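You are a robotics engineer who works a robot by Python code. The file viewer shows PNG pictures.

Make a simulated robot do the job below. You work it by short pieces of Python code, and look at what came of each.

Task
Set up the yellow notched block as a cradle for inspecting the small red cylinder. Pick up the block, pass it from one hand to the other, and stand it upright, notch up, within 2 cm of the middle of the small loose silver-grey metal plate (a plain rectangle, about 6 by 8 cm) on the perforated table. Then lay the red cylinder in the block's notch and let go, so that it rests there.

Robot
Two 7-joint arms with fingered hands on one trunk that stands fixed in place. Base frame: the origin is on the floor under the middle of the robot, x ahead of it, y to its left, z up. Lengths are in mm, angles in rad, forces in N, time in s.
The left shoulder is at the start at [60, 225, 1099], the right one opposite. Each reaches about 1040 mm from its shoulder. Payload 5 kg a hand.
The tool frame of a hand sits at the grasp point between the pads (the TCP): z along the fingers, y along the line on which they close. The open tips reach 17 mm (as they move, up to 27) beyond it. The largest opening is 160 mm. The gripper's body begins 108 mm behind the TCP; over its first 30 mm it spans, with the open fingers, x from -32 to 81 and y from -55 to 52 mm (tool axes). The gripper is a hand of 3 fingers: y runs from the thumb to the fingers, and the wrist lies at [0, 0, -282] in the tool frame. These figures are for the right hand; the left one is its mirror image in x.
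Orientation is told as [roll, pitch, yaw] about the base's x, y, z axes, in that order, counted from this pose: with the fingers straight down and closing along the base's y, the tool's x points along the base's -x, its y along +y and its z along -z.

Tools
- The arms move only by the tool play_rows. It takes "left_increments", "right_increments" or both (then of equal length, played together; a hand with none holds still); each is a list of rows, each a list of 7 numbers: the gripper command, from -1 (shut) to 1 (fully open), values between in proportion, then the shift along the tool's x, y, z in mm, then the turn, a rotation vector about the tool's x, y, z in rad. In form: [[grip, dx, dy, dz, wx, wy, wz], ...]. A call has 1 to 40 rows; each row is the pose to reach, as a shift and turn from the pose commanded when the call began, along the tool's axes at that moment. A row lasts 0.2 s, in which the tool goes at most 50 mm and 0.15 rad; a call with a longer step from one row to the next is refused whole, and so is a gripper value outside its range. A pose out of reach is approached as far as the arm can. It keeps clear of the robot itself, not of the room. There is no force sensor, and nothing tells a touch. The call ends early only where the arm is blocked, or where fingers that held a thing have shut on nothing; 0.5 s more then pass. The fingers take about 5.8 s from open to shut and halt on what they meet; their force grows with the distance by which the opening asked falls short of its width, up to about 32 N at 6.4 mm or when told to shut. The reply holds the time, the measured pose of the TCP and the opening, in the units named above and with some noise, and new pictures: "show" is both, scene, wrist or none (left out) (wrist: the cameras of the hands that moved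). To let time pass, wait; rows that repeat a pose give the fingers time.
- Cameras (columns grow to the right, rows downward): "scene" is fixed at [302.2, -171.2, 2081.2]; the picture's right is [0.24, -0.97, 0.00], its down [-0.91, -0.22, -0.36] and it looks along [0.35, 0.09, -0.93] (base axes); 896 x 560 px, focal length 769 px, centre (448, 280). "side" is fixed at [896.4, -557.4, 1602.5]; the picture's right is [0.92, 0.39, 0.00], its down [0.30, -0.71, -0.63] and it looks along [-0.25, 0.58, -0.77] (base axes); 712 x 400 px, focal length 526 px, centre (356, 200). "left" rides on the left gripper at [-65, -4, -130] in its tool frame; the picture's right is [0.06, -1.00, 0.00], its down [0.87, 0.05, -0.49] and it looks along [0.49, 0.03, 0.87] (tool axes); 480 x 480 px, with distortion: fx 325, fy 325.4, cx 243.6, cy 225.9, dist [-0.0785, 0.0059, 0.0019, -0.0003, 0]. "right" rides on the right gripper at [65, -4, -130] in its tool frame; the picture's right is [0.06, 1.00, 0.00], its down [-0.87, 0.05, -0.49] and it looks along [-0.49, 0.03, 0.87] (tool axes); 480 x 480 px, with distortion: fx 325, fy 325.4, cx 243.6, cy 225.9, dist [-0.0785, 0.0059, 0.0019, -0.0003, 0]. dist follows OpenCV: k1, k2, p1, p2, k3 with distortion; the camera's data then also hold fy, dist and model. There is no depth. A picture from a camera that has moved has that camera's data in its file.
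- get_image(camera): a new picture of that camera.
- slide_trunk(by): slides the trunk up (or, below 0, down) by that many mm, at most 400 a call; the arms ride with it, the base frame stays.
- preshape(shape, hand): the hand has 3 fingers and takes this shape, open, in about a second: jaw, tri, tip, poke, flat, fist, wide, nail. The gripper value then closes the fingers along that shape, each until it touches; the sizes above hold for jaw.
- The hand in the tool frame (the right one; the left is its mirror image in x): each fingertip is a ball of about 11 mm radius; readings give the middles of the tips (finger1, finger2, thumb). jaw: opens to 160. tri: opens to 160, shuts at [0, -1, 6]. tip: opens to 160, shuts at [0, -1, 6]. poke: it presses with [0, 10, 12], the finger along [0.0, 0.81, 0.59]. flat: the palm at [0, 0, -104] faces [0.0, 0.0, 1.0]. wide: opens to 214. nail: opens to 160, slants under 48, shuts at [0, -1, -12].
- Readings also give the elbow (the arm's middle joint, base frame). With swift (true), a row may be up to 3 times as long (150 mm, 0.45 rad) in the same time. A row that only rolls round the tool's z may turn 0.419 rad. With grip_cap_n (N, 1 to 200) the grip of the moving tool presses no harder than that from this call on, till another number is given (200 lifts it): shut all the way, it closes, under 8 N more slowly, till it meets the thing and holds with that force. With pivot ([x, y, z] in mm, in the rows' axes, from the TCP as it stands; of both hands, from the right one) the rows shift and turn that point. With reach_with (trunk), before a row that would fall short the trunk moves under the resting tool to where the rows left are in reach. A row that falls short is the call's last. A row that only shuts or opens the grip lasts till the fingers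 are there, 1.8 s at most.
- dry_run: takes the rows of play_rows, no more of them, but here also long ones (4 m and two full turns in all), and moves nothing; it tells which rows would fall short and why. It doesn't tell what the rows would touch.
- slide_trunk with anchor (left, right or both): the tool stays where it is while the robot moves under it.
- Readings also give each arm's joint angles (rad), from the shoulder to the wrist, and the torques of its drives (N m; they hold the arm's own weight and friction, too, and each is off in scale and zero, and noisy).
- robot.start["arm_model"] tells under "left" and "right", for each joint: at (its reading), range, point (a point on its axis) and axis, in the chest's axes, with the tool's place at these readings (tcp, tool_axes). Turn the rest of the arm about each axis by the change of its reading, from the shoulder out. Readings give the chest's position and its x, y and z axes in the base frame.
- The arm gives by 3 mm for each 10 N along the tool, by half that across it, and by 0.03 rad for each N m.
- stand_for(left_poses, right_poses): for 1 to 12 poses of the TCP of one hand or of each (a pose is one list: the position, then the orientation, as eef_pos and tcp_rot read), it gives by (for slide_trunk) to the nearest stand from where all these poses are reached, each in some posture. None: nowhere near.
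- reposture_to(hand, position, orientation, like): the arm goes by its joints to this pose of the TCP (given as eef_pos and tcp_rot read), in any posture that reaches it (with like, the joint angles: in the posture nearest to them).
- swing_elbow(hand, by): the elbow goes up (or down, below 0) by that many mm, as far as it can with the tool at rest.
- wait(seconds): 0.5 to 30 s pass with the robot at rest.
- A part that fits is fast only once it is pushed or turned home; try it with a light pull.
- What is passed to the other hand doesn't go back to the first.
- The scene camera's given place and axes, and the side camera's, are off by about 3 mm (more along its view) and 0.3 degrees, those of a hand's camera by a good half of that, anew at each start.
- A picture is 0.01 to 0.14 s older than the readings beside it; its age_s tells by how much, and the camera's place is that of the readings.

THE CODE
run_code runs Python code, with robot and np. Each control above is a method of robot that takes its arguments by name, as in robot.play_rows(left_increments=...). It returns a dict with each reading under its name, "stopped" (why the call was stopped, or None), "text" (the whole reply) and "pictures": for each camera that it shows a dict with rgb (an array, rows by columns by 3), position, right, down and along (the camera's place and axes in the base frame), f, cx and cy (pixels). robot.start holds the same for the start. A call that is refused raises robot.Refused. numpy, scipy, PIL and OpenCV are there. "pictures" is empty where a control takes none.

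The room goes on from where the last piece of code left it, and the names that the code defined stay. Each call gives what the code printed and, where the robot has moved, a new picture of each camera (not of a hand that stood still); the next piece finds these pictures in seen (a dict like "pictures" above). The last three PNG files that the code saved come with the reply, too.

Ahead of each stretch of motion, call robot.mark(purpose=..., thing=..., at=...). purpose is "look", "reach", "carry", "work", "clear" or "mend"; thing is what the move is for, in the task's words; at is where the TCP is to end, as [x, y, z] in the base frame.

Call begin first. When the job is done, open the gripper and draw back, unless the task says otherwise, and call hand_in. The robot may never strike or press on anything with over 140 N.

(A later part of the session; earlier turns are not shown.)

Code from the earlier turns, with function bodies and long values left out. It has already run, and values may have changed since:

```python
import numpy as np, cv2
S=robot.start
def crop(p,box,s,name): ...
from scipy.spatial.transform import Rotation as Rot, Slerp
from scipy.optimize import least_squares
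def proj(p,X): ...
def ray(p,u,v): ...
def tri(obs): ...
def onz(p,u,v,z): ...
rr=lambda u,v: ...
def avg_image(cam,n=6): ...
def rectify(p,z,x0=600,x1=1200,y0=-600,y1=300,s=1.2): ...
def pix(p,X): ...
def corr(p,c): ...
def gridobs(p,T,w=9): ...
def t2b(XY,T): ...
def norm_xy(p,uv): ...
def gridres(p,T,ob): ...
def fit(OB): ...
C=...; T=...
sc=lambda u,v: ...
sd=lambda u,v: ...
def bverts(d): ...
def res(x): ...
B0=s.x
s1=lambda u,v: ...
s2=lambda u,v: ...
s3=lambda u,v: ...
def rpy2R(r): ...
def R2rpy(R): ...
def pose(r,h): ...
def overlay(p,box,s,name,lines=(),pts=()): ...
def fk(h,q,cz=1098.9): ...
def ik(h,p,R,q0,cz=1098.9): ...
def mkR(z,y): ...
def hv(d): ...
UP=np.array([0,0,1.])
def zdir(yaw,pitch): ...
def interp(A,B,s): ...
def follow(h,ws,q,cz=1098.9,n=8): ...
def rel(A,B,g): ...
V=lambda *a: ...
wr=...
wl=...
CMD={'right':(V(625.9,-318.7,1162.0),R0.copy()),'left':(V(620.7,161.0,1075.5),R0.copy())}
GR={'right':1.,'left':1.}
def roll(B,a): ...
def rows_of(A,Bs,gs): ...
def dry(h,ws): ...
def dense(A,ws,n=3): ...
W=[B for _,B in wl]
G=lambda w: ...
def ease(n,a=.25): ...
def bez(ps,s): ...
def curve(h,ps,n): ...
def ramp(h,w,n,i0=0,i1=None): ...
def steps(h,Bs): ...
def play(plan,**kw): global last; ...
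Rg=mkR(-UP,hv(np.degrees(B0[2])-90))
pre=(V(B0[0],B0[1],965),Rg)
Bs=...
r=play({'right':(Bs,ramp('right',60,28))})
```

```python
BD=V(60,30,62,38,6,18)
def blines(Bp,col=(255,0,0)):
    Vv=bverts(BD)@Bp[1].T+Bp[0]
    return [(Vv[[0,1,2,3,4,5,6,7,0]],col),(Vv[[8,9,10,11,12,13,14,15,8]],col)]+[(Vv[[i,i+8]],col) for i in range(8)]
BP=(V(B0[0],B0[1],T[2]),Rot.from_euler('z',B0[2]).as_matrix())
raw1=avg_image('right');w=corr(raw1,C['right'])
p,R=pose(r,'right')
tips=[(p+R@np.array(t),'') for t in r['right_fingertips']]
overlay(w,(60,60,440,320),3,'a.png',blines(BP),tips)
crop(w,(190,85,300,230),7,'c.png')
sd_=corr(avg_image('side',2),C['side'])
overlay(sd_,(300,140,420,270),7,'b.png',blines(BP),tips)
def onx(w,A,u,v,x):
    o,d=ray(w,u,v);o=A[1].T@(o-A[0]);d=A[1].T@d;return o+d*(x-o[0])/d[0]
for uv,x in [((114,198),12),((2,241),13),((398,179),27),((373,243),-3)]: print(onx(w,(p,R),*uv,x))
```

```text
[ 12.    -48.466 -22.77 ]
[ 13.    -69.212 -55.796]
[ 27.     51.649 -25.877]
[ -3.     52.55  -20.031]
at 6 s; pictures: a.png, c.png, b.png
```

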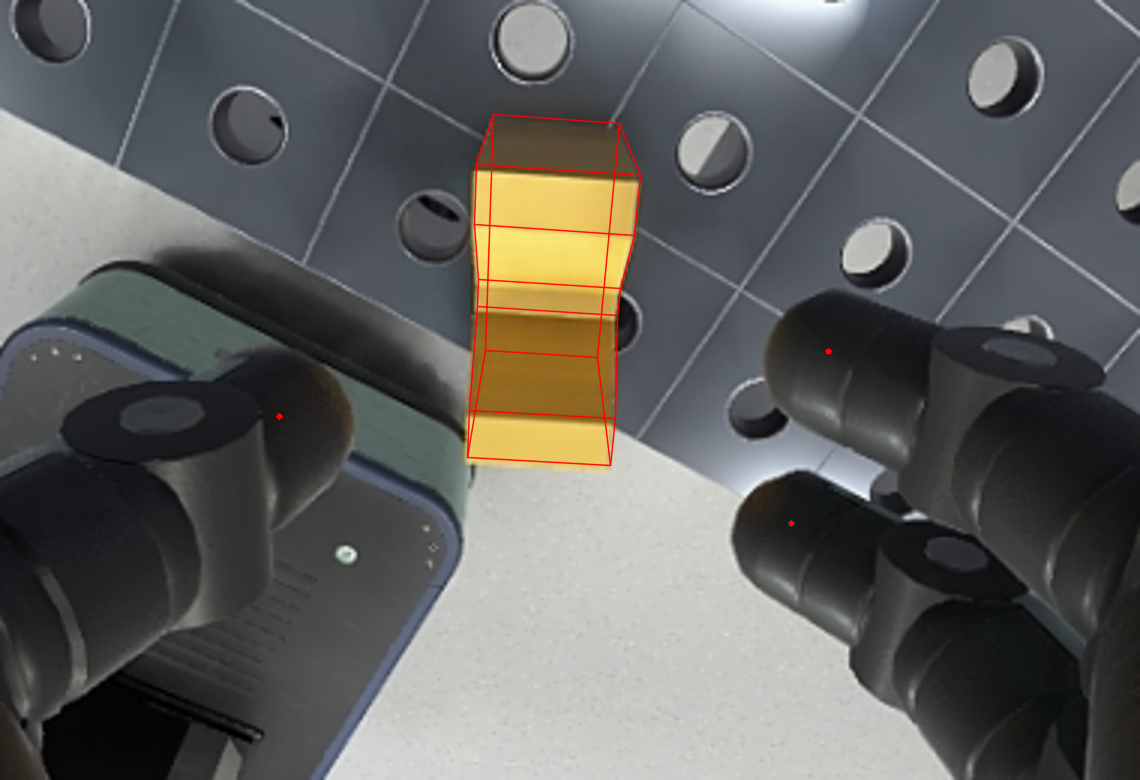

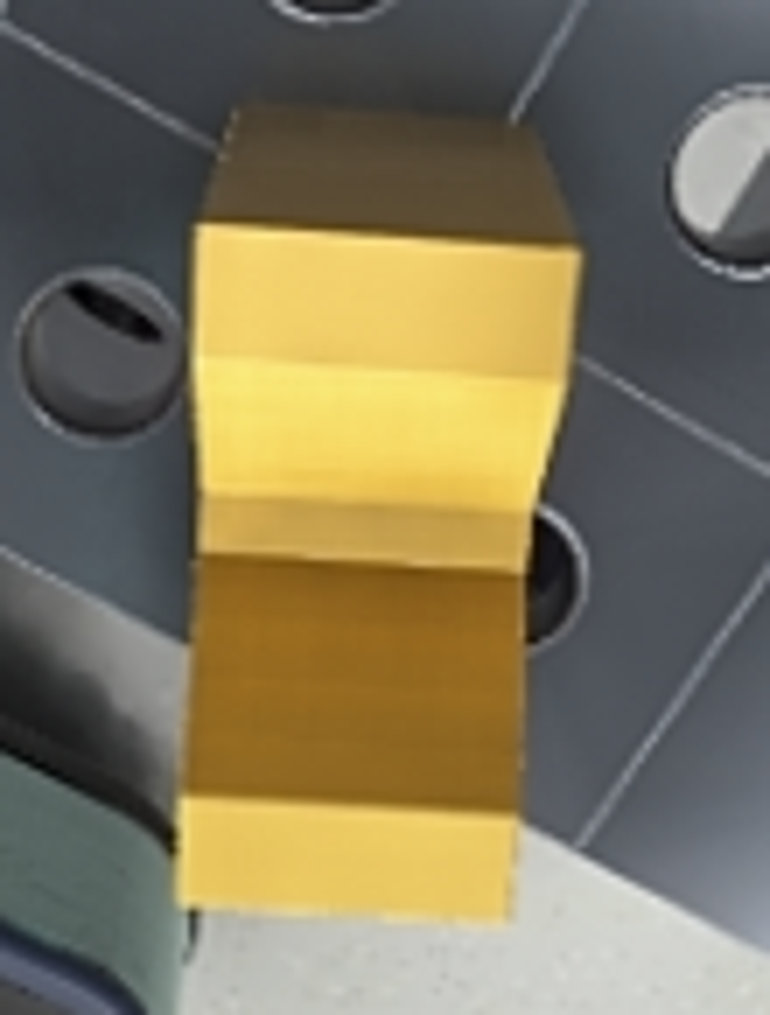

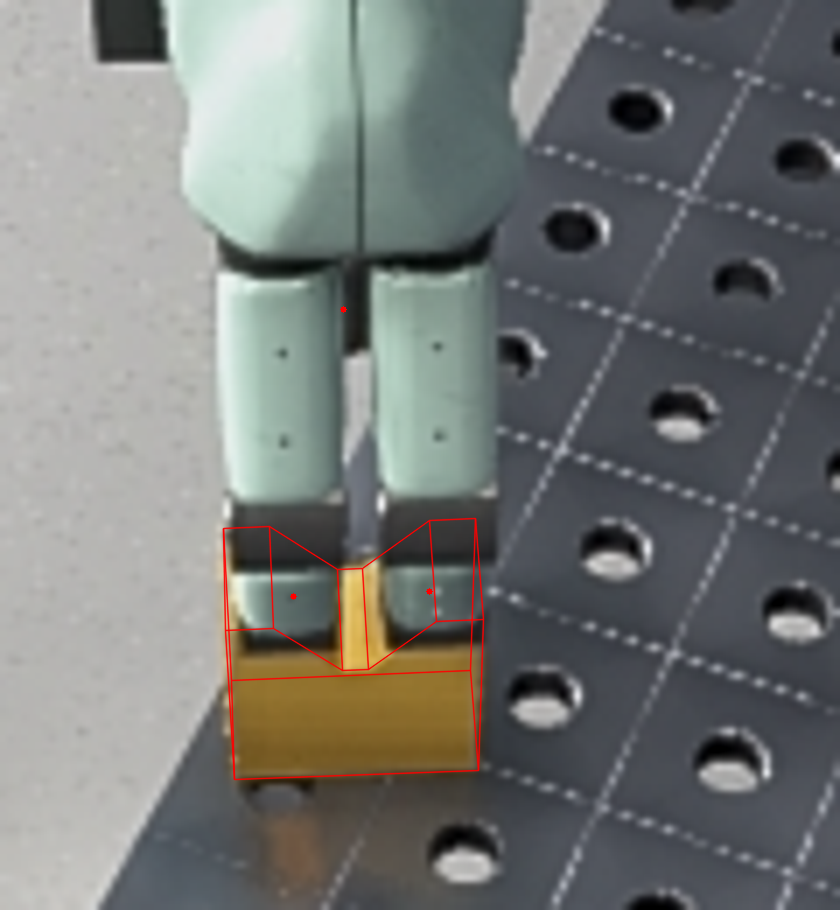

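```python
grip=(V(B0[0],B0[1],887.5),Rg)
Bs=curve('right',[grip],8)
gs=ramp('right',46,8,3)
r=play({'right':(Bs+[grip],gs+[-1.])},grip_cap_n=22)
```

```text
stopped: None t 9.3
right [685.8 -76.  886.5] err [ 0.548  1.517 -1.   ] [-0.002  0.     0.003] gap 25.5 [[15.0, 24.3, 5.4], [-14.8, 24.2, 7.0], [-0.2, -23.1, 4.3]] 
  q [-0.548, 1.002, -0.529, 1.312, -0.199, 1.152, 0.958] tq [-7.33, -35.09, -2.22, -7.59, 0.13, 0.04, 0.14] elbow [375.1, -128.9, 1334.9]
chest [0.5, -1.5, 1098.9] {"right joints allow a turn about the tool's z of": [3.491, -4.363]}
at 9 s; pictures: scene, right, side
```

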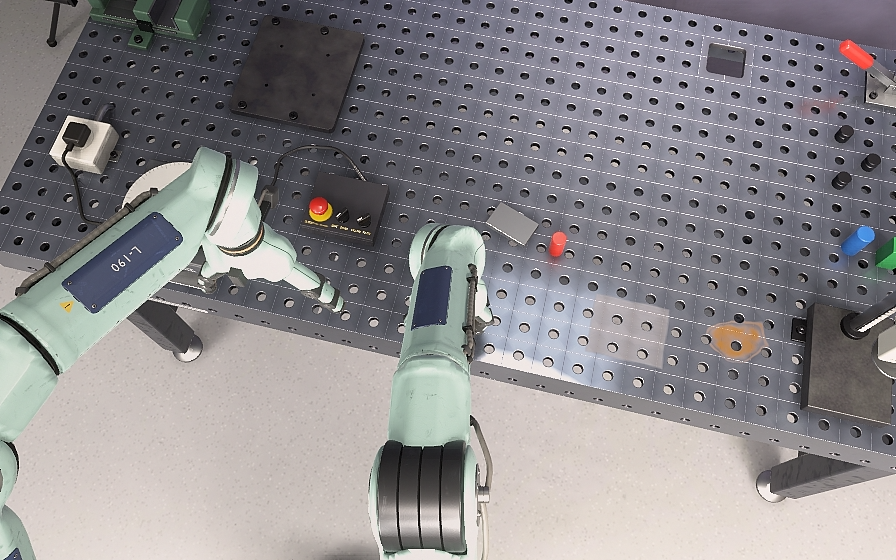

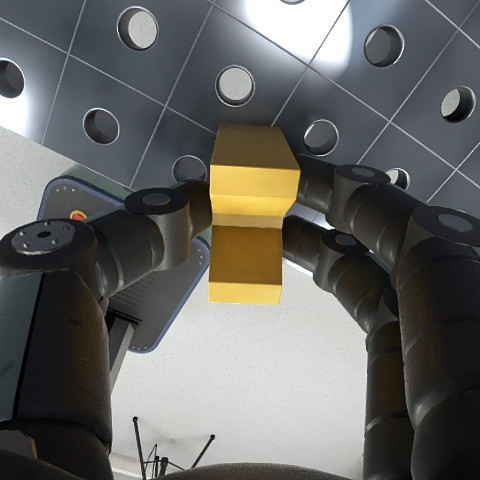

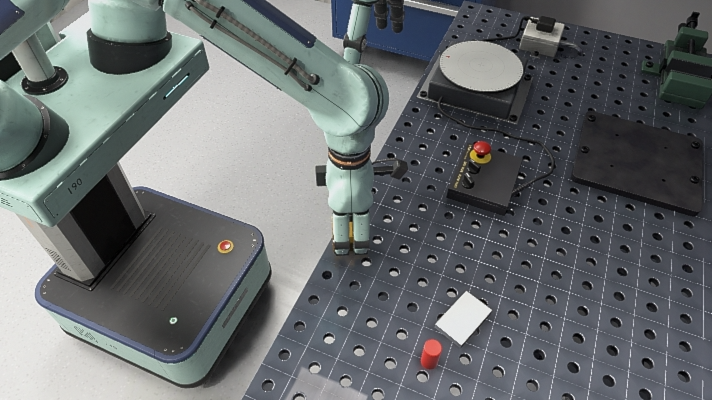

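```python
raw2=avg_image('right');w=corr(raw2,C['right'])
p,R=pose(r,'right');PG=(p,R)
tips=[(p+R@np.array(t),'') for t in r['right_fingertips']]
overlay(w,(0,100,480,340),3,'a.png',blines(BP),tips)
crop(w,(190,110,320,320),6,'c.png')
for uv,x in [((156,199),12),((43,235),13),((362,173),27),((343,241),-3),((452,220),28)]: print(onx(w,(p,R),*uv,x))
HY=-50;PIT=18
ho_r=(V(710,-70,1030),mkR(-UP,hv(HY)))
RL=mkR(zdir(HY,PIT),hv(HY+90))
ball=ho_r[0]+V(0,0,-37+35)+hv(HY)*0
ho_l=(ball-RL[:,2]*5.5,RL);pre_l=(ho_l[0]-RL[:,2]*85,RL)
BL=curve('left',[(V(625,130,1075),interp(CMD['left'],pre_l,.38)[1]),(pre_l[0]-RL[:,2]*45,interp(CMD['left'],pre_l,.78)[1]),pre_l],22)
BR=curve('right',[(V(B0[0],B0[1],950),Rg),(V(700,-74,1030),interp(grip,ho_r,.6)[1]),ho_r],16);BR+=[ho_r]*6
print(steps('left',BL),steps('right',BR),pre_l[0])
print(robot.dry_run(left_increments=rows_of(CMD['left'],BL,[1]*22),right_increments=rows_of(CMD['right'],BR,[-1]*22))['text'])
```

```text
[ 12.    -33.421 -19.951]
[ 13.    -59.818 -50.132]
[ 27.     40.874 -19.65 ]
[ -3.    40.79 -17.91]
[ 28.     54.305 -55.02 ]
(np.float64(12.240272340363127), 0.10332017590172672) (np.float64(16.432509638477363), 0.02751762352584323) [ 654.675   -4.066 1055.966]
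every row is in reach
left fingertips at the last pose, as now bent (base frame): [[731.0, 46.0, 1068.0], [725.0, 54.0, 1040.0], [587.0, -67.0, 1055.0]]
right fingertips at the last pose, as now bent (base frame): [[737.0, -79.0, 1024.0], [714.0, -98.0, 1024.0], [695.0, -52.0, 1026.0]]
at 9 s; pictures: scene, side, a.png, c.png
```

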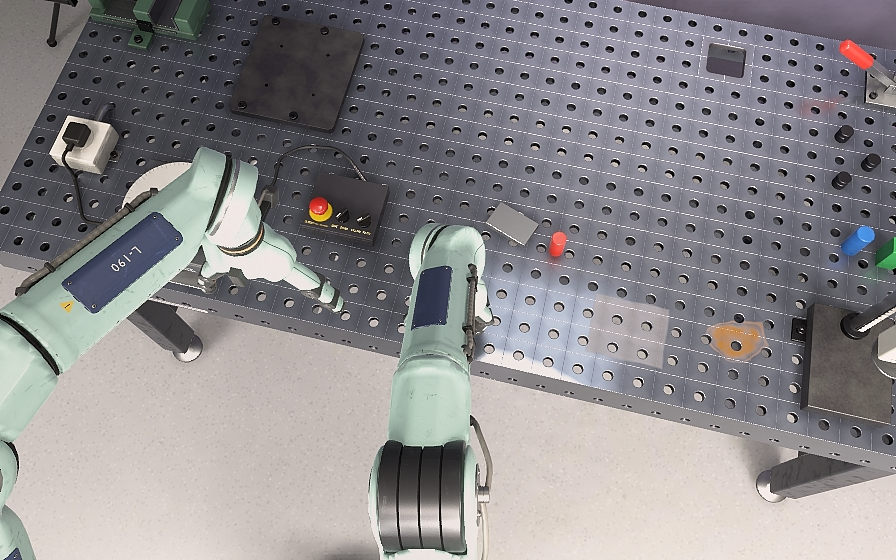

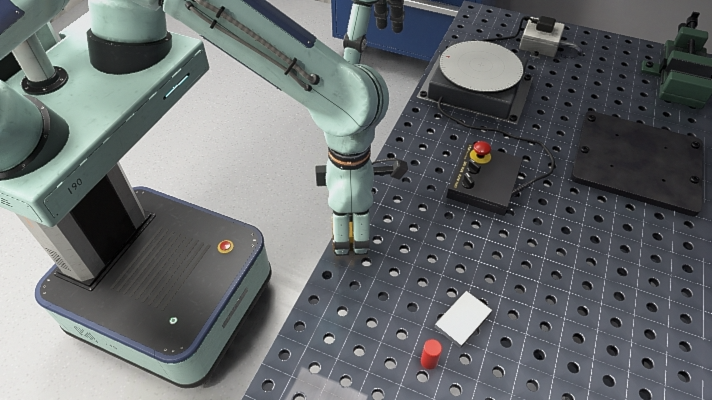

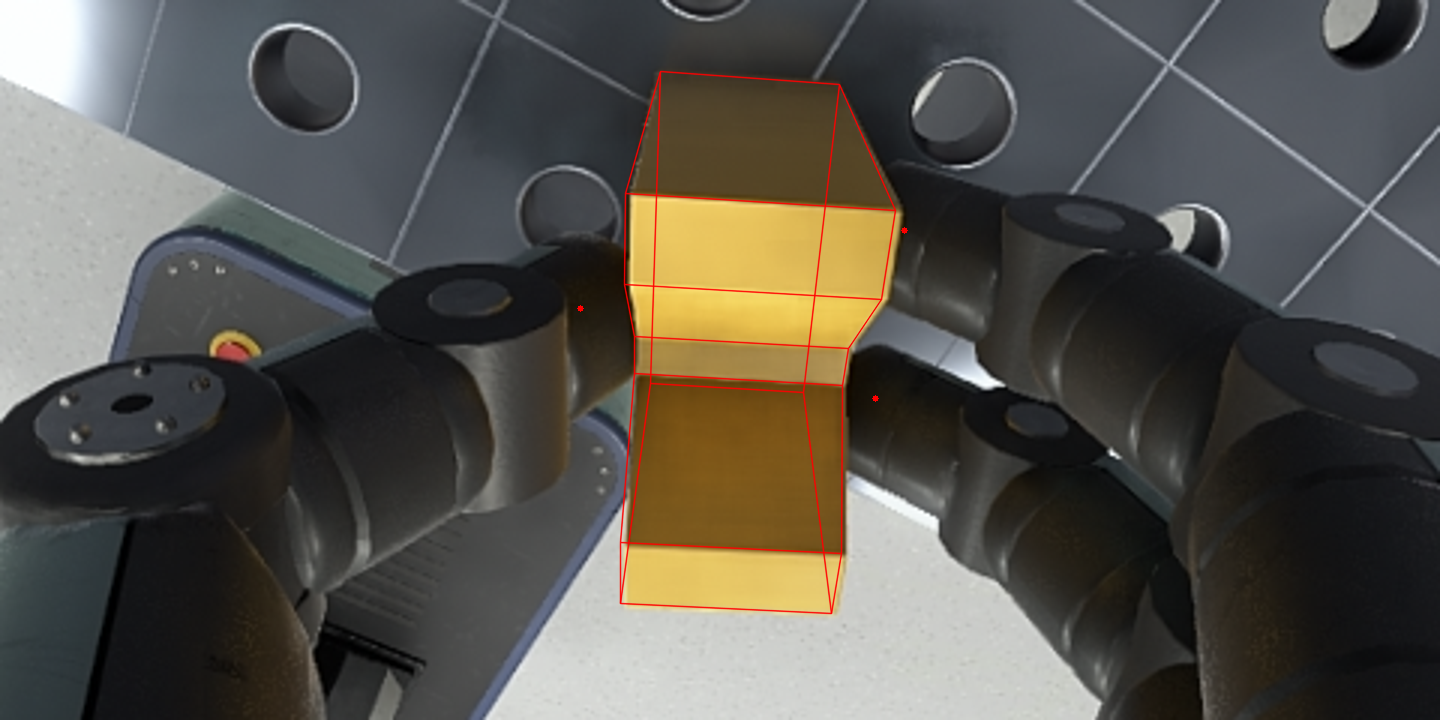

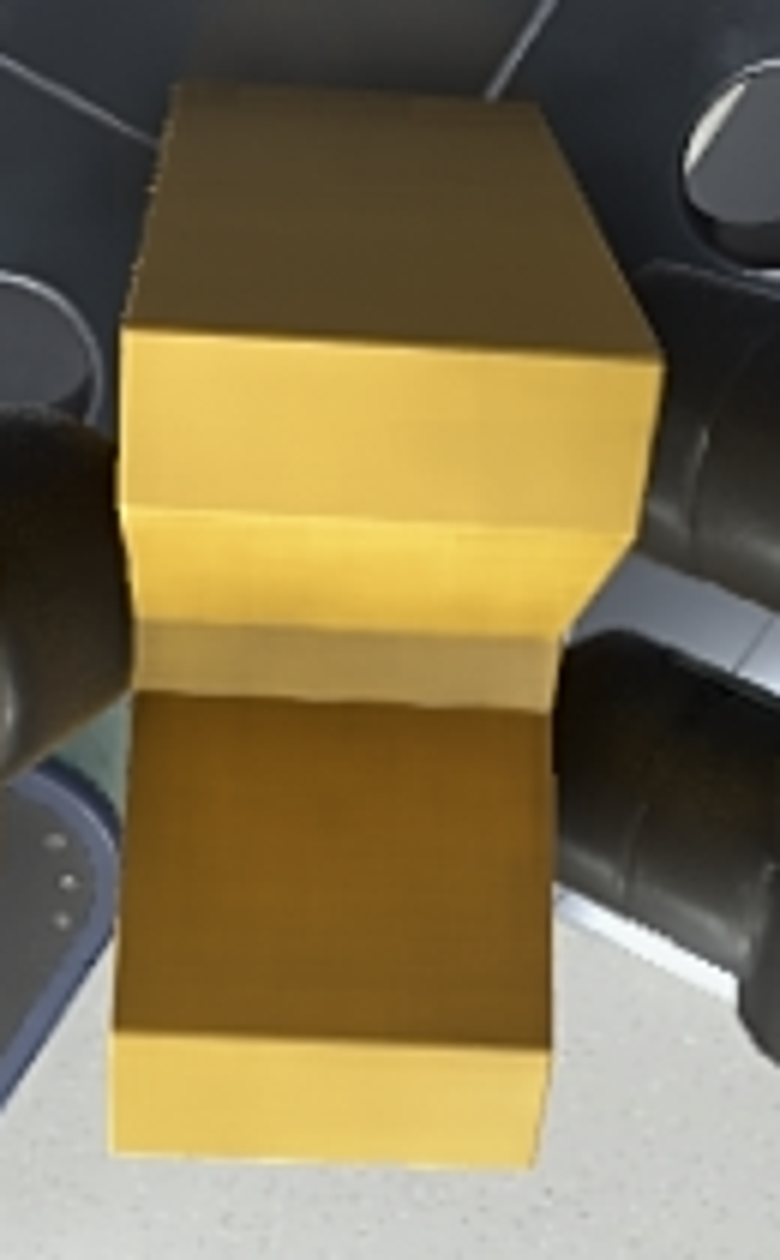

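```python
PY=-20.6;PC=V(904.3,-142.8,862.3)
RP=mkR(zdir(PY,PIT),hv(PY+90));place_l=(PC+V(0,0,35)-RP[:,2]*5.5,RP)
txt=dry('left',BL+[ho_l]+dense(ho_l,[(place_l[0]+V(0,0,70),RP),place_l],4));print(txt)
follow('left',[(str(i),BL[i]) for i in range(3,22,3)],last['left_joint angles'],n=3)
if txt.startswith('every'):
    robot.mark(purpose='carry',thing='yellow notched block, to pass it to the left hand',at=[float(x) for x in ho_r[0]])
    r=play({'right':(BR,[-1.]*22),'left':(BL,ramp('left',90,22))})
```

```text
left hand would fall short: row 25, 26, 27, 28, 29, 30, 31 (row 25: the arm would meet the other arm; short by 23.0 mm and 0.052 rad; the last pose is in reach with the trunk moved by -300.0 mm; with reach_with the robot looks for a place from which the rows are in reach)
3 [-0.29  0.46 -0.05  1.57 -0.68  1.29  1.52] err 0.0 minq6 1.29 elbow [ 265.  285. 1441.] wrist [ 589.  168. 1355.]
6 [-0.27  0.34 -0.02  1.8  -0.53  0.86  1.51] err 0.0 minq6 0.86 elbow [ 226.  307. 1457.] wrist [ 535.  180. 1336.]
9 [-0.22  0.28  0.01  1.99 -0.28  0.43  1.36] err 0.0 minq6 0.43 elbow [ 206.  322. 1462.] wrist [ 492.  190. 1298.]
12 [0.16 0.32 0.41 2.13 0.23 0.06 0.83] err 0.1 minq6 0.06 elbow [ 221.  361. 1443.] wrist [ 469.  196. 1249.]
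15 [ 0.51  0.5   0.79  2.18 -0.16 -0.21  1.08] err 0.1 minq6 0.04 elbow [ 263.  418. 1389.] wrist [ 467.  199. 1197.]
18 [ 0.55  0.63  0.8   2.18 -0.45 -0.37  1.24] err 0.0 minq6 0.27 elbow [ 295.  434. 1352.] wrist [ 477.  200. 1156.]
21 [ 0.52  0.65  0.75  2.16 -0.57 -0.43  1.35] err 0.0 minq6 0.39 elbow [ 303.  431. 1347.] wrist [ 482.  201. 1143.]
at 9 s; pictures: scene, side
```

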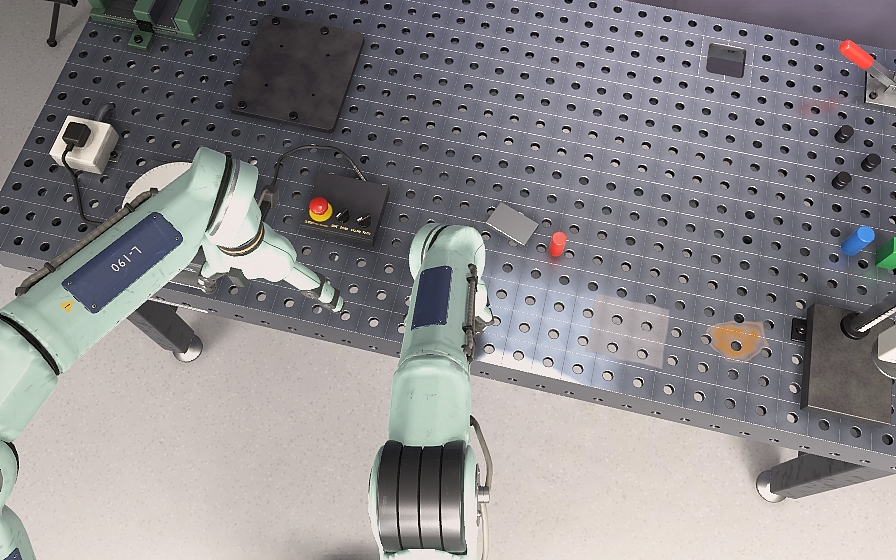

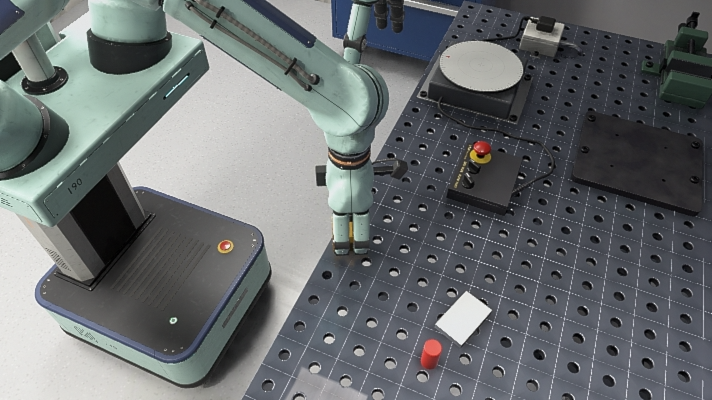

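```python
def dry2(L,Rr_):
    return robot.dry_run(left_increments=rows_of(CMD['left'],L,[GR['left']]*len(L)),right_increments=rows_of(CMD['right'],Rr_,[GR['right']]*len(L)))['text']
away=(V(770,-330,1060),mkR(zdir(20,80),hv(-130)))
upr=(ho_r[0]+V(0,0,55),ho_r[1])
LL=BL+[ho_l]*5+dense(ho_l,[(place_l[0]+V(0,0,70),RP),place_l],4)
RR=BR+[ho_r,upr]+dense(upr,[away],3)+[away]*8
txt=dry2(LL,RR);print(txt)
if txt.startswith('every'):
    robot.mark(purpose='carry',thing='yellow notched block, to pass it to the left hand',at=[float(x) for x in ho_r[0]])
    r=play({'right':(BR,[-1.]*22),'left':(BL,ramp('left',90,22))})
```

```text
every row is in reach
left fingertips at the last pose, as now bent (base frame): [[941.0, -60.0, 911.0], [932.0, -56.0, 883.0], [872.0, -229.0, 898.0]]
right fingertips at the last pose, as now bent (base frame): [[768.0, -358.0, 1052.0], [745.0, -338.0, 1049.0], [785.0, -312.0, 1060.0]]
stopped: None t 14.2
right [ 710.5  -70.4 1028.1] err [ 0.5 -0.4 -1.9] [-0.003 -0.001 -0.001] gap 25.6 [[15.0, 24.3, 5.4], [-14.8, 24.2, 7.0], [0.1, -22.6, 5.3]] 
  q [-0.55, 0.939, -0.506, 1.0, -0.417, 1.606, 0.599] tq [-7.53, -33.86, -2.1, -7.96, 0.09, 0.07, 0.11] elbow [363.3, -144.4, 1353.7]
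left [ 654.7   -4.  1054.5] err [ 0.025  0.066 -1.466] [0.001 0.004 0.   ] gap 88.3 [[-15.3, 53.9, 6.4], [14.4, 54.1, 6.9], [-0.5, -55.7, 4.7]] 
  q [0.586, 0.689, 0.848, 2.164, -0.456, -0.386, 1.171] tq [-8.66, -21.38, 9.35, -4.44, -0.32, -1.4, 0.06] elbow [306.5, 443.6, 1330.3]
chest [0.5, -1.4, 1098.7] {"left joints allow a turn about the tool's z of": [6.109, -3.84], "right joints allow a turn about the tool's z of": [3.665, -3.84]}
at 14 s; pictures: scene, right, left, side
```

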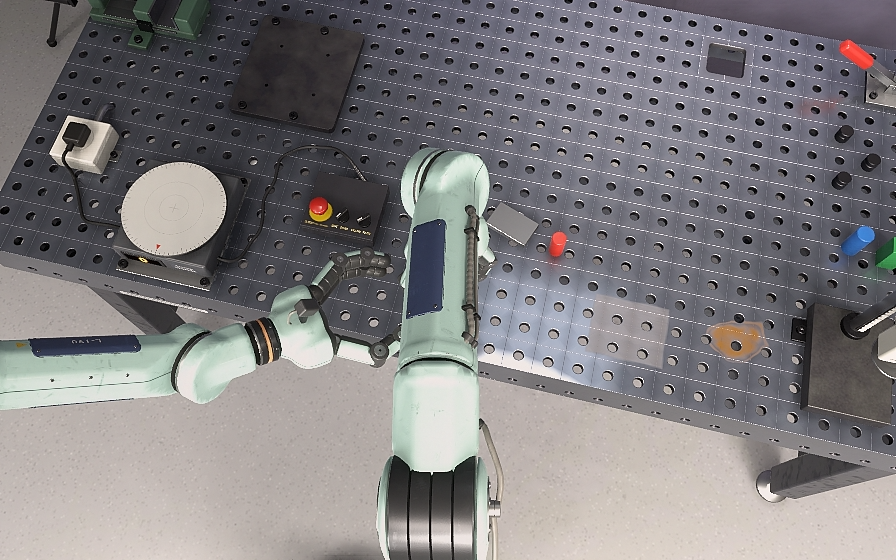

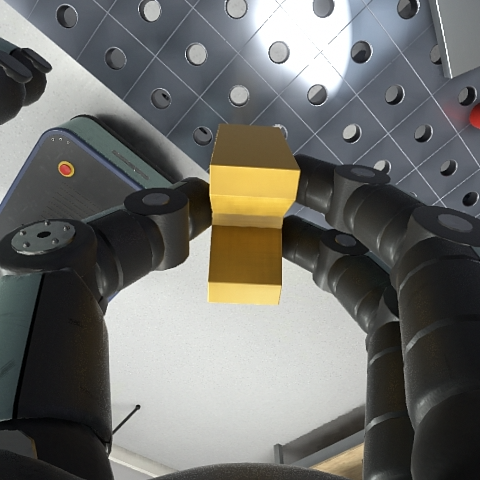

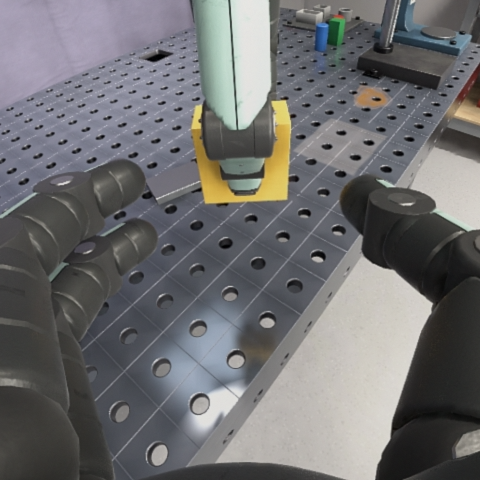

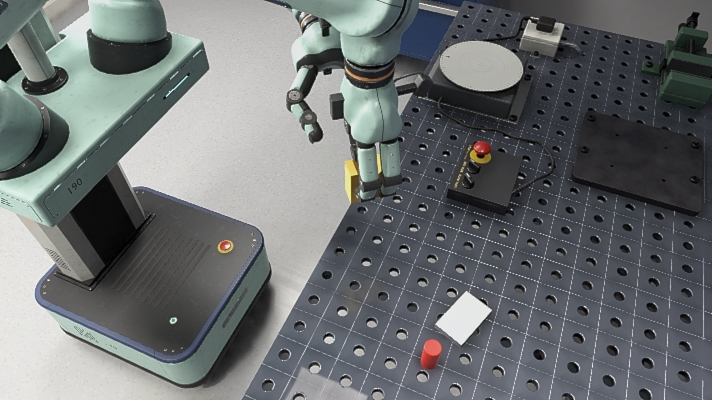

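```python
def mul(A,B): return A[0]+A[1]@B[0],A[1]@B[1]
def inv(A): return -A[1].T@A[0],A[1].T
BinR=mul(inv(PG),BP);BinR=(BinR[0]+V(0,.5,0),BinR[1]);BP1=mul(pose(r,'right'),BinR);print(BP1[0],Rot.from_matrix(BP1[1]).as_euler('xyz',degrees=True))
rawL=avg_image('left')
def selfcal(raw,c0,sg=V(1.5,1.5,2,4,4,4)):
    c=np.array(c0)
    for w_ in (9,6):
        ob=gridobs(corr(raw,c),T,w_)
        if len(ob)==0: print('no lines');return c
        s=least_squares(lambda k:np.r_[gridres(corr(raw,k),T,ob)/.4,(k-c0)/sg],c,loss='soft_l1');c=s.x
    print('selfcal',len(ob),c,np.median(abs(gridres(corr(raw,c),T,ob))));return c
cl=selfcal(rawL,C['left'])
p,R=pose(r,'left')
ft=lambda A,y:[(A[0]+A[1]@V(*t),'') for t in [(15,y,6),(-15,y,6),(0,-y,5)]]
overlay(corr(rawL,cl),(150,70,340,230),5,'a.png',blines(BP1),ft(ho_l,30))
overlay(corr(avg_image('side',2),C['side']),(280,80,430,220),6,'b.png',blines(BP1),ft(ho_l,30)+ft((p,R),55))
for X,_ in ft(ho_l,30): print(BP1[1].T@(X-BP1[0]))
```

```text
[710.676 -72.415 991.997] [-0.057 -0.    39.793]
selfcal 88 [ 0.583 -2.248  2.197 -3.929  2.85  -2.089] 0.0445140048512632
[31.011  6.535 21.589]
[31.045 -2.764 50.111]
[-28.975   2.62   36.16 ]
at 14 s; pictures: a.png, b.png
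```

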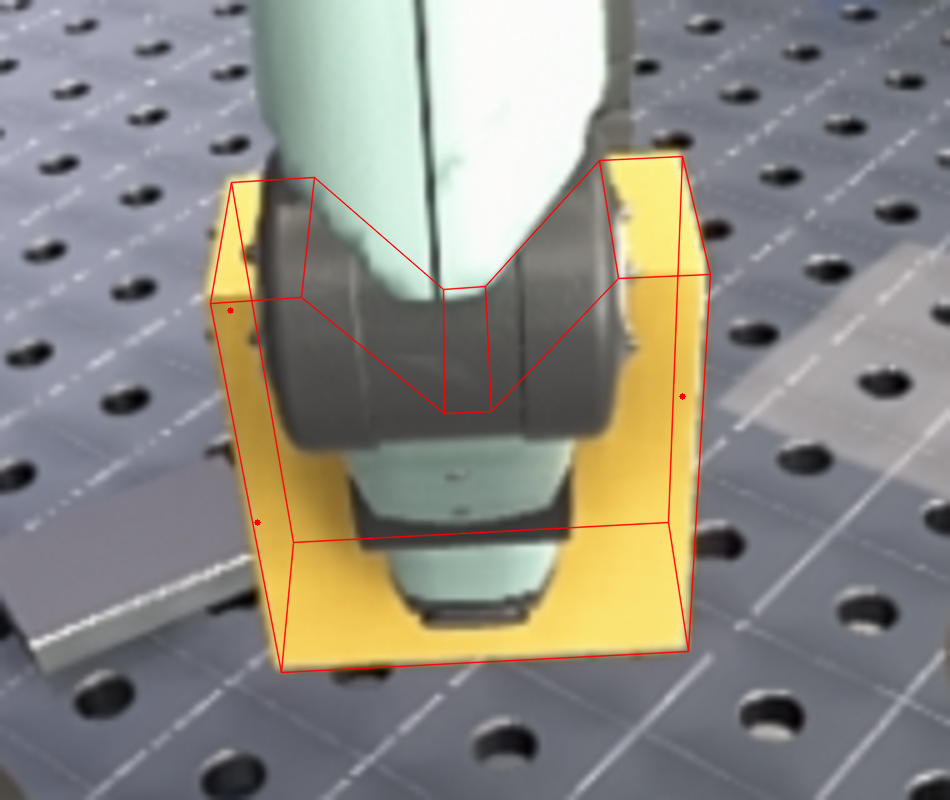

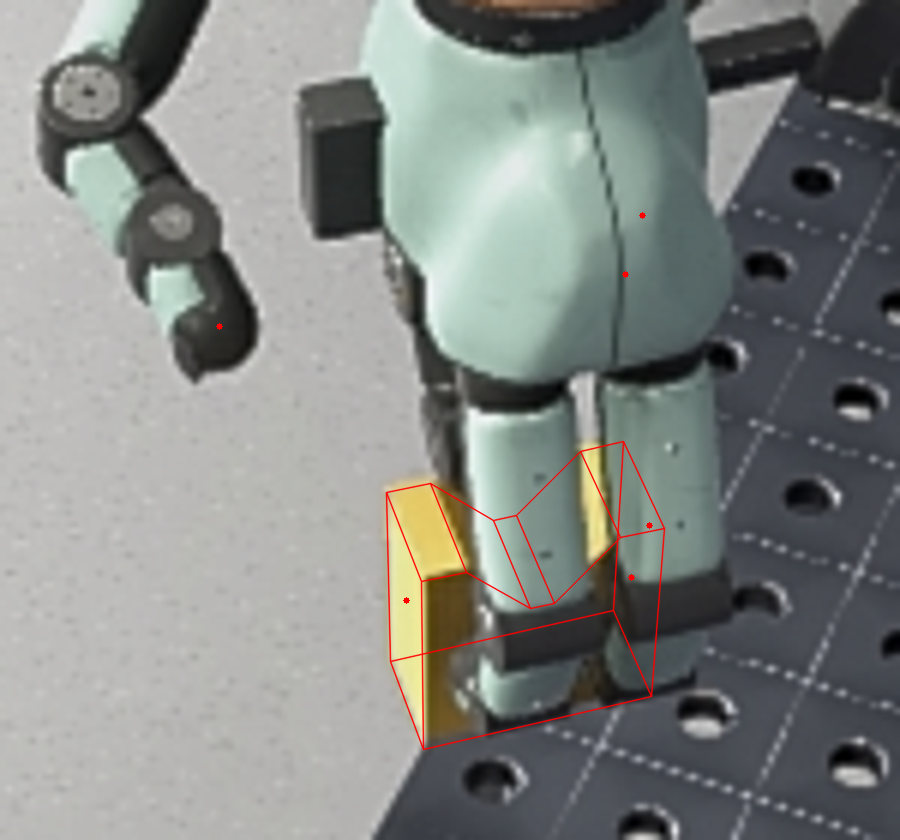

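```python
ho_l=(ho_l[0]+hv(HY)*1.8-hv(HY+90)*.4,RL)
Bs=curve('left',[ho_l],9);print(dry('left',Bs))
robot.mark(purpose='reach',thing='yellow notched block, held by the right hand',at=[float(x) for x in ho_l[0]])
r=play({'left':(Bs+[ho_l],ramp('left',76,9,4)+[-1.])},grip_cap_n=22)
print(r['right_eef_pos'],r['right_tcp_rot'],r['right_finger_gap'])
```

```text
every row is in reach
stopped: None t 17.9
left [ 707.8  -68.6 1030. ] err [ 0.312 -0.971  0.3  ] [0.003 0.004 0.002] gap 54.6 [[-15.3, 37.6, 4.9], [15.1, 39.4, 6.3], [0.2, -38.0, 5.0]] 
  q [0.346, 0.833, 0.702, 1.969, -0.349, -0.4, 1.1] tq [-10.81, -24.15, 9.66, -5.48, -0.33, -1.34, -0.08] elbow [366.5, 386.4, 1302.1]
chest [0.5, -1.4, 1098.7] {"left joints allow a turn about the tool's z of": [5.934, -4.014]}
[710.3, -70.3, 1028.2] [0.003, -0.001, -2.444] 25.6
at 18 s; pictures: scene, left, side
```

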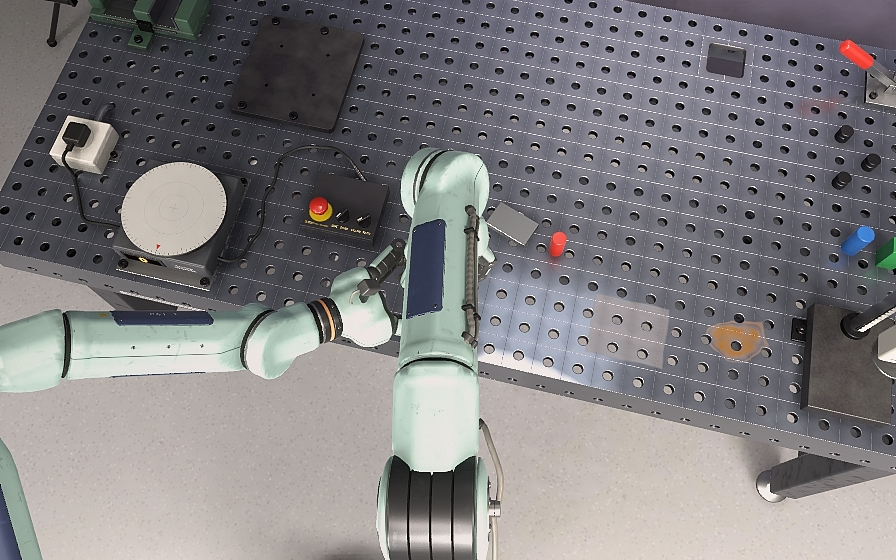

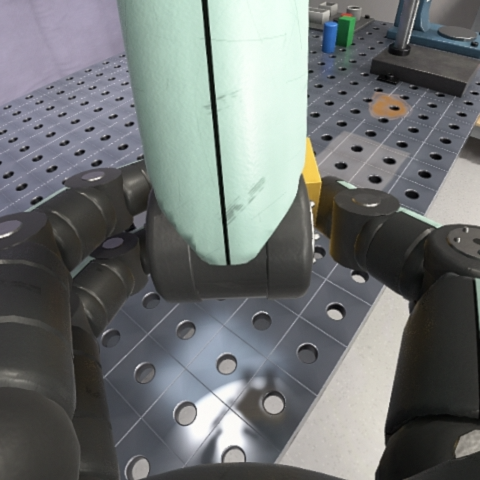

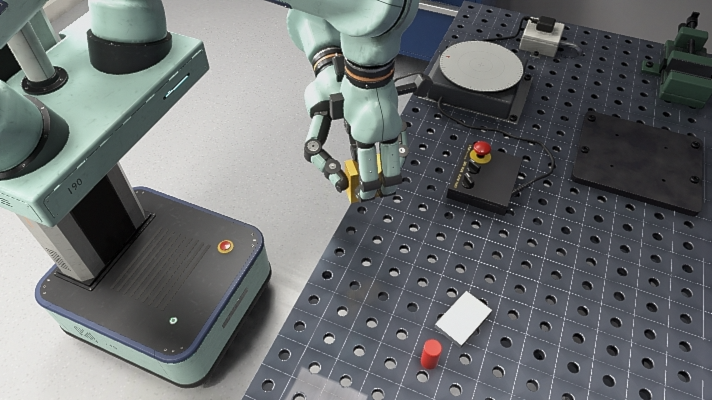

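```python
w=corr(avg_image('right',3),C['right'])
p,R=pose(r,'left');PLH=(p,R)
tips=[(p+R@np.array(t),'') for t in r['left_fingertips']]
BP2=mul(pose(r,'right'),BinR)
overlay(w,(0,0,480,480),2,'a.png',blines(BP2),tips)
overlay(corr(avg_image('side',2),C['side']),(280,80,430,220),6,'b.png',blines(BP2),tips)
for X,_ in tips: print(BP2[1].T@(X-BP2[0]))
BinL=mul(inv(PLH),BP2)
```

```text
[37.99  -4.726 50.844]
[39.708  3.512 21.543]
[-37.654  -0.362  36.193]
at 18 s; pictures: a.png, b.png
```

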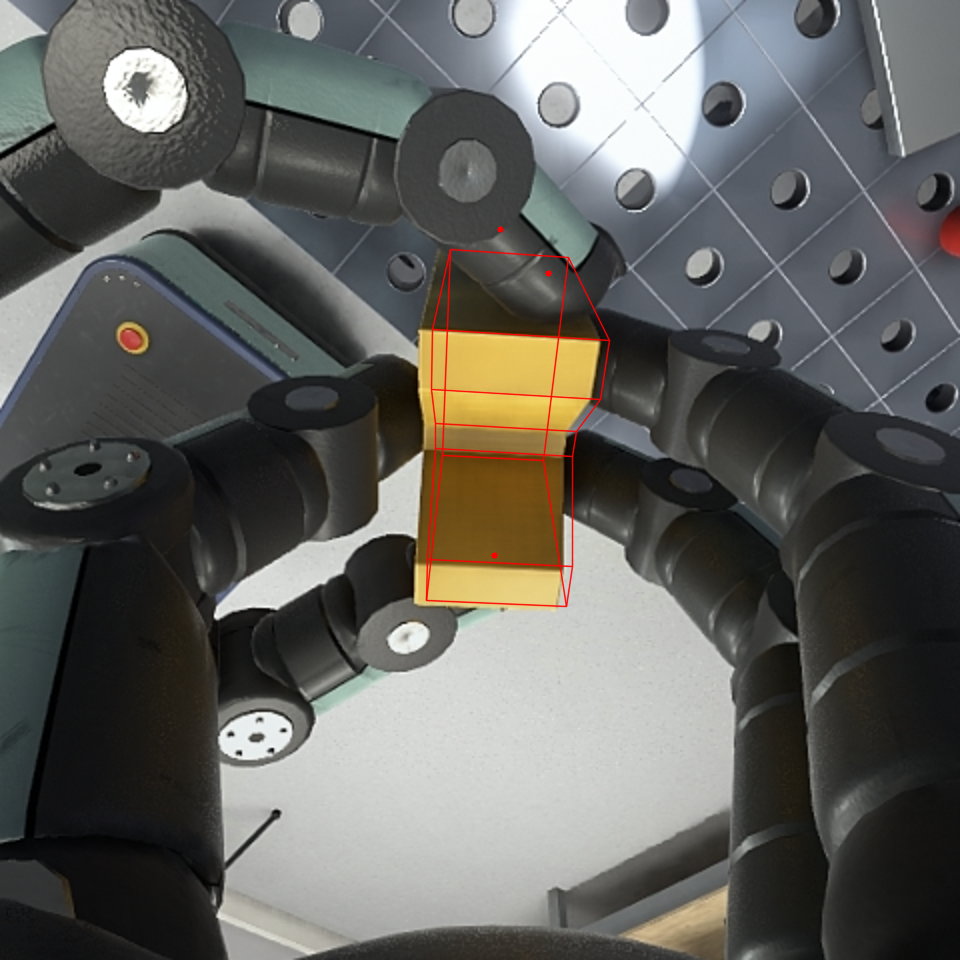

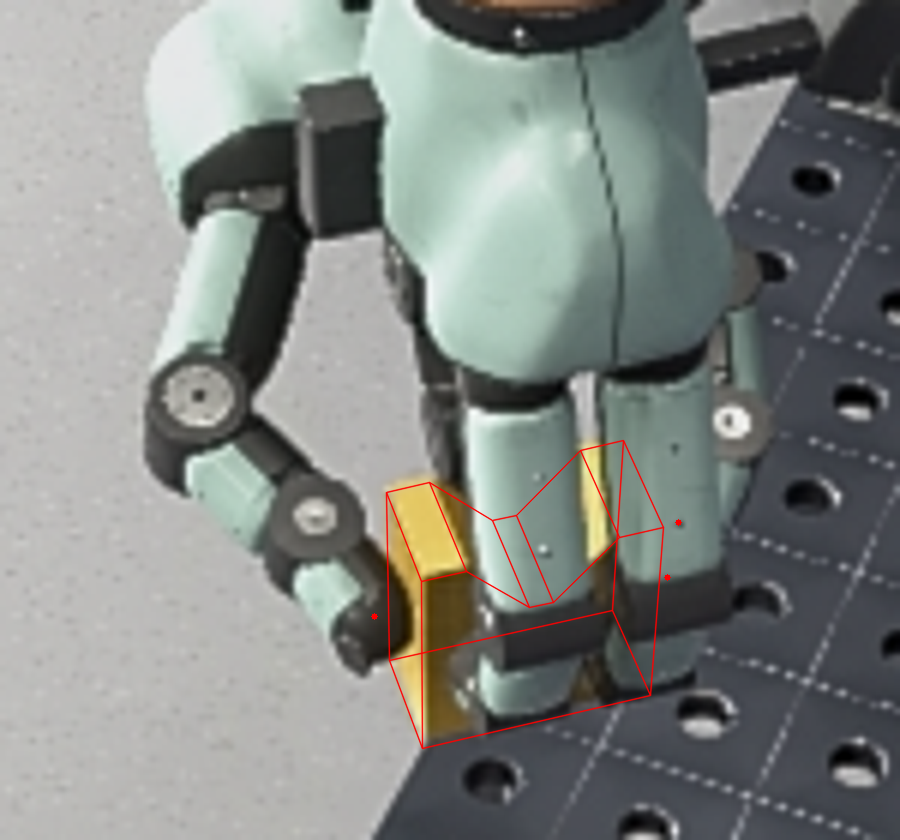

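```python
BP2=(BP2[0]+BP2[1]@V(0,1.5,0),BP2[1]);BinL=mul(inv(PLH),BP2)
AZ=18;BETA=18
Rc=mkR(zdir(AZ,90-BETA),hv(180+AZ))
away=(V(812,-300,1045),Rc)
upr=(ho_r[0]+V(0,0,56),ho_r[1])
rise=[interp(ho_r,upr,s) for s in (.06,.22,.46,.73,1)]
n=19;t=(np.arange(n)+.5)/n;v=np.minimum(1,np.minimum(t+.12,1-t)/.25);ss=np.cumsum(v)/v.sum()
cp=[upr,(upr[0]+V(0,0,45)+hv(HY)*25,interp(upr,away,.15)[1]),(V(790,-250,1110),interp(upr,away,.65)[1]),away]
RR=[ho_r]+rise+[bez(cp,s) for s in ss]
gR=[G(46)]*6+list(np.linspace(G(46),G(44),n))
target=(PC,Rot.from_euler('z',PY+90,degrees=True).as_matrix())
place_l=mul(target,inv(BinL));above=(place_l[0]+V(0,0,25),place_l[1])
LL=[ho_l]*17+curve('left',[(V(800,-85,1030),interp(ho_l,above,.5)[1]),(above[0]+V(0,0,60),above[1]),above],19)
RR+=[away]*(len(LL)-len(RR));gR=[G(46)]*len(RR)
print(len(LL),steps('left',LL),steps('right',RR))
def handpts(A,h):
    m=1 if h=='right' else -1
    L=[((0,0,5),45),((0,55,-50),30),((0,-60,-50),20),((0,0,-130),60),((85*m,0,-140),25),((0,0,-200),55),((0,0,-282),90)]
    return [(A[0]+A[1]@V(*p),r_) for p,r_ in L]
print([int(min(np.linalg.norm(a-b)-ra-rb for a,ra in handpts(A,'left') for b,rb in handpts(B,'right'))) for A,B in zip(LL,RR)])
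txt=dry2(LL,RR);print(txt)
```

```text
36 (np.float64(20.522538872354406), 0.05189099179758861) (np.float64(20.543110281922143), 0.1457491509374556)
[-86, -88, -80, -67, -52, -37, -32, -26, -18, -10, -1, 9, 21, 35, 50, 65, 82, 96, 109, 118, 123, 122, 119, 114, 108, 104, 96, 87, 80, 77, 77, 80, 84, 87, 90, 91]
every row is in reach
left fingertips at the last pose, as now bent (base frame): [[925.0, -109.0, 938.0], [916.0, -105.0, 909.0], [893.0, -179.0, 924.0]]
right fingertips at the last pose, as now bent (base frame): [[797.0, -321.0, 1032.0], [788.0, -292.0, 1032.0], [834.0, -293.0, 1047.0]]
at 18 s; pictures: scene, side
```

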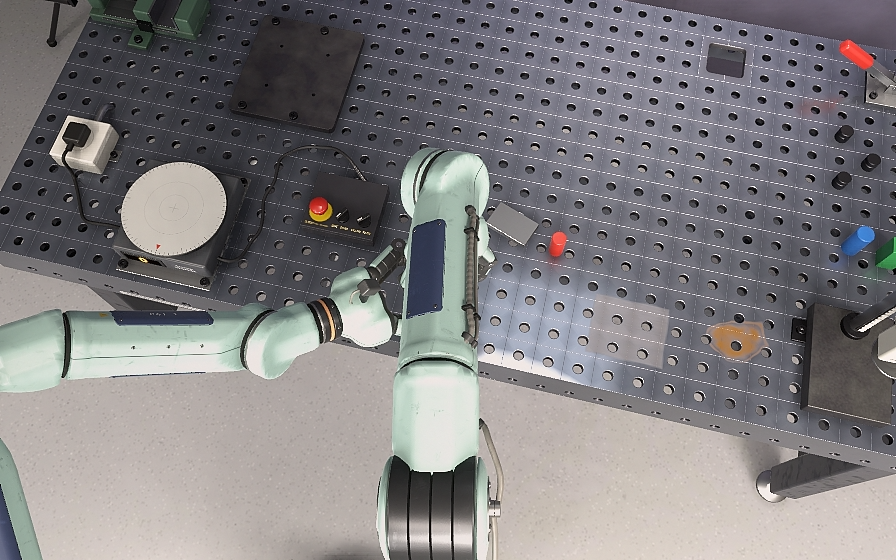

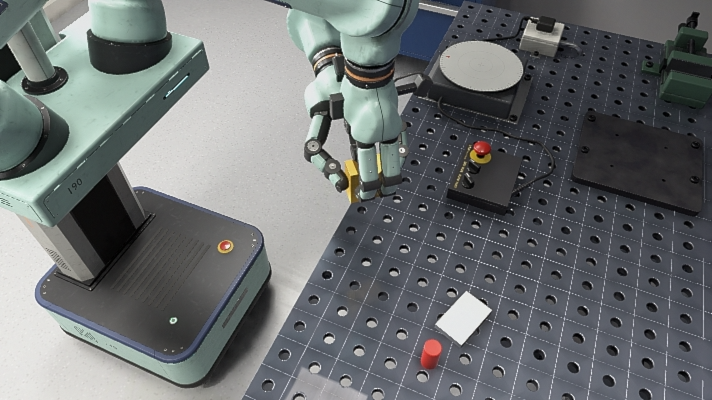

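```python
robot.mark(purpose='clear',thing='yellow notched block, now in the left hand',at=[float(x) for x in away[0]])
r=play({'right':(RR[:25],gR[:25])})
print('left gap',r['left_finger_gap'])
if r['stopped'] is None and r['left_finger_gap']>50:
    robot.mark(purpose='carry',thing='yellow notched block, to the metal plate',at=[float(x) for x in place_l[0]])
    r=play({'left':(LL[17:],[-1.]*19)})
```

```text
stopped: None t 24.4
right [ 812.2 -298.9 1044.2] err [ 0.2  1.1 -0.8] [-0.002 -0.    -0.002] gap 46.4 [[15.0, 32.3, 6.3], [-15.2, 33.0, 5.4], [-0.2, -34.9, 4.8]] 
  q [-0.316, 0.922, -0.873, 0.932, 0.136, 1.365, 2.075] tq [-8.02, -33.88, -4.03, -7.65, 0.37, -0.1, 0.11] elbow [388.5, -231.4, 1334.0]
chest [0.4, -1.5, 1098.5] {"right joints allow a turn about the tool's z of": [1.396, -5.585]}
left gap 54.6
stopped: None t 28.6
left [ 902.3 -140.9  924.2] err [ 0.722  0.533 -1.007] [-0.    -0.001 -0.005] gap 54.6 [[-15.3, 37.6, 4.9], [15.1, 39.4, 6.3], [0.2, -38.0, 5.0]] 
  q [-0.246, 1.264, 0.208, 1.26, 0.464, -0.654, 0.979] tq [-12.65, -33.44, 5.9, -7.94, -0.91, -1.23, -0.06] elbow [441.7, 154.7, 1214.9]
chest [-0.0, 0.5, 1098.0] {"left joints allow a turn about the tool's z of": [6.283, -3.491]}
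at 29 s; pictures: scene, right, left, side
```

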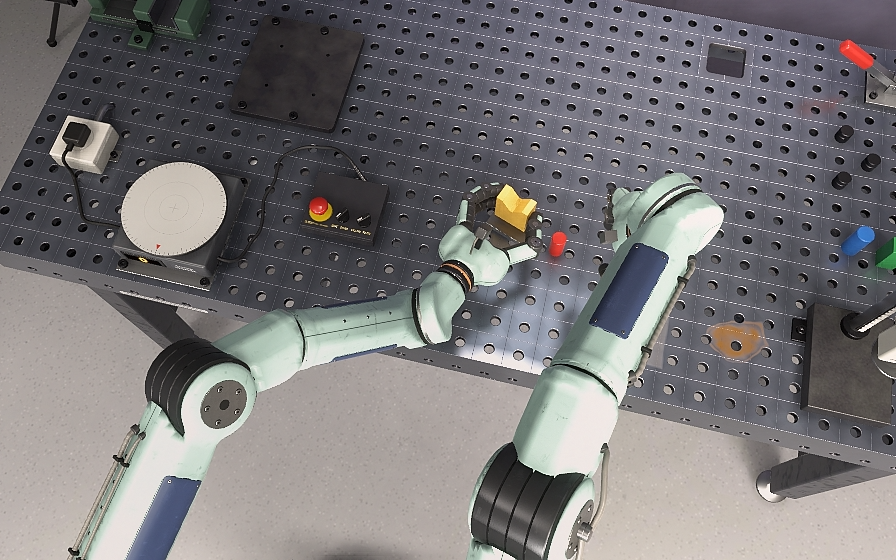

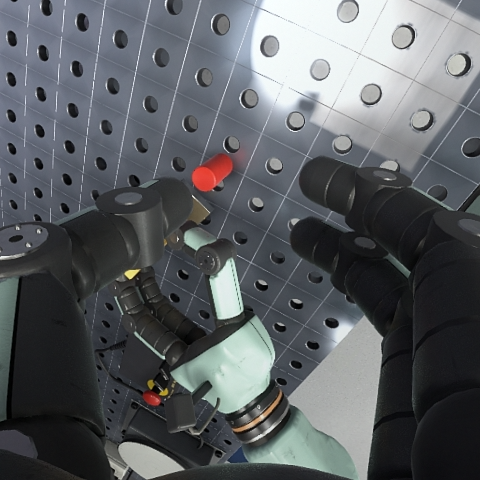

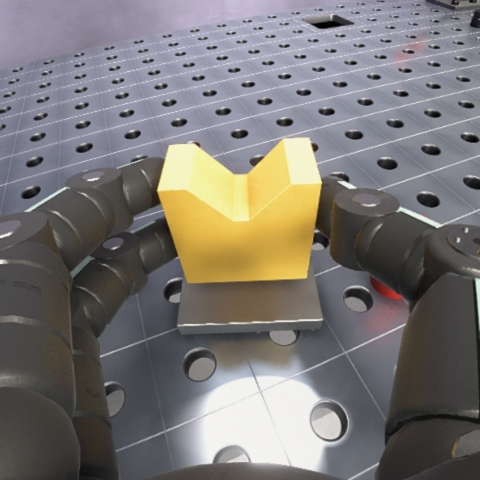

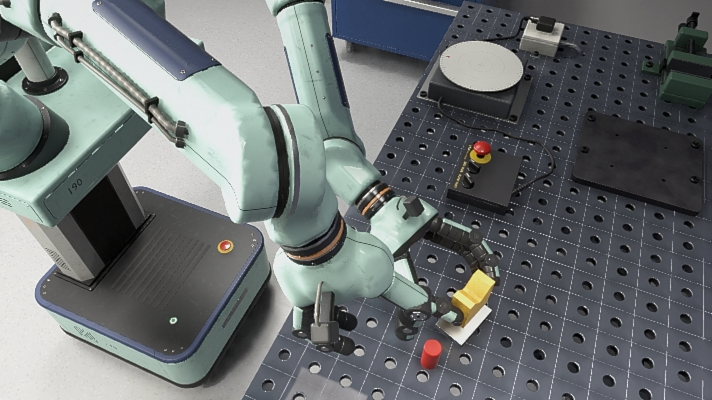

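```python
rawL=avg_image('left');cl2=selfcal(rawL,cl);wL=corr(rawL,cl2)
BP3=mul(pose(r,'left'),BinL);print(BP3[0],Rot.from_matrix(BP3[1]).as_euler('xyz',degrees=True))
def plines(z=862.3):
    a,b=hv(69.4),hv(-20.6);c=V(904.3,-142.8,z);return [(np.array([c+a*i*39.7+b*j*24.8 for i,j in[(1,1),(1,-1),(-1,-1),(-1,1),(1,1)]]),(0,255,0))]
def clines(c,u,L=50,r_=12.5):
    e1=np.cross(u,[.3,.5,.8]);e1/=np.linalg.norm(e1);e2=np.cross(u,e1);th=np.linspace(0,2*np.pi,37)[:,None]
    return [(c+u*s*L/2+r_*(np.cos(th)*e1+np.sin(th)*e2),(0,255,255)) for s in(-1,1)]
CY=V(876.5,-226.6,875.4)
LN=blines(BP3)+plines()+clines(CY,UP)
overlay(wL,(140,120,350,345),5,'a.png',LN)
sD=corr(avg_image('side',3),C['side']);sC=corr(avg_image('scene',3),C['scene'])
overlay(sD,(385,245,515,380),7,'b.png',LN)
overlay(sC,(455,170,580,275),8,'c.png',LN)
print(onx(wL,pose(r,'left'),365,200,-12),onx(wL,pose(r,'left'),478,240,-13))
```

```text
selfcal 80 [ 0.687 -2.014  1.976 -5.799  3.06  -0.825] 0.06685494826856066
[ 905.056 -142.283  886.296] [-0.057 -0.018 69.126]
[-12.   -47.3  -17.61] [-13.    -71.041 -49.737]
at 29 s; pictures: a.png, b.png, c.png
```

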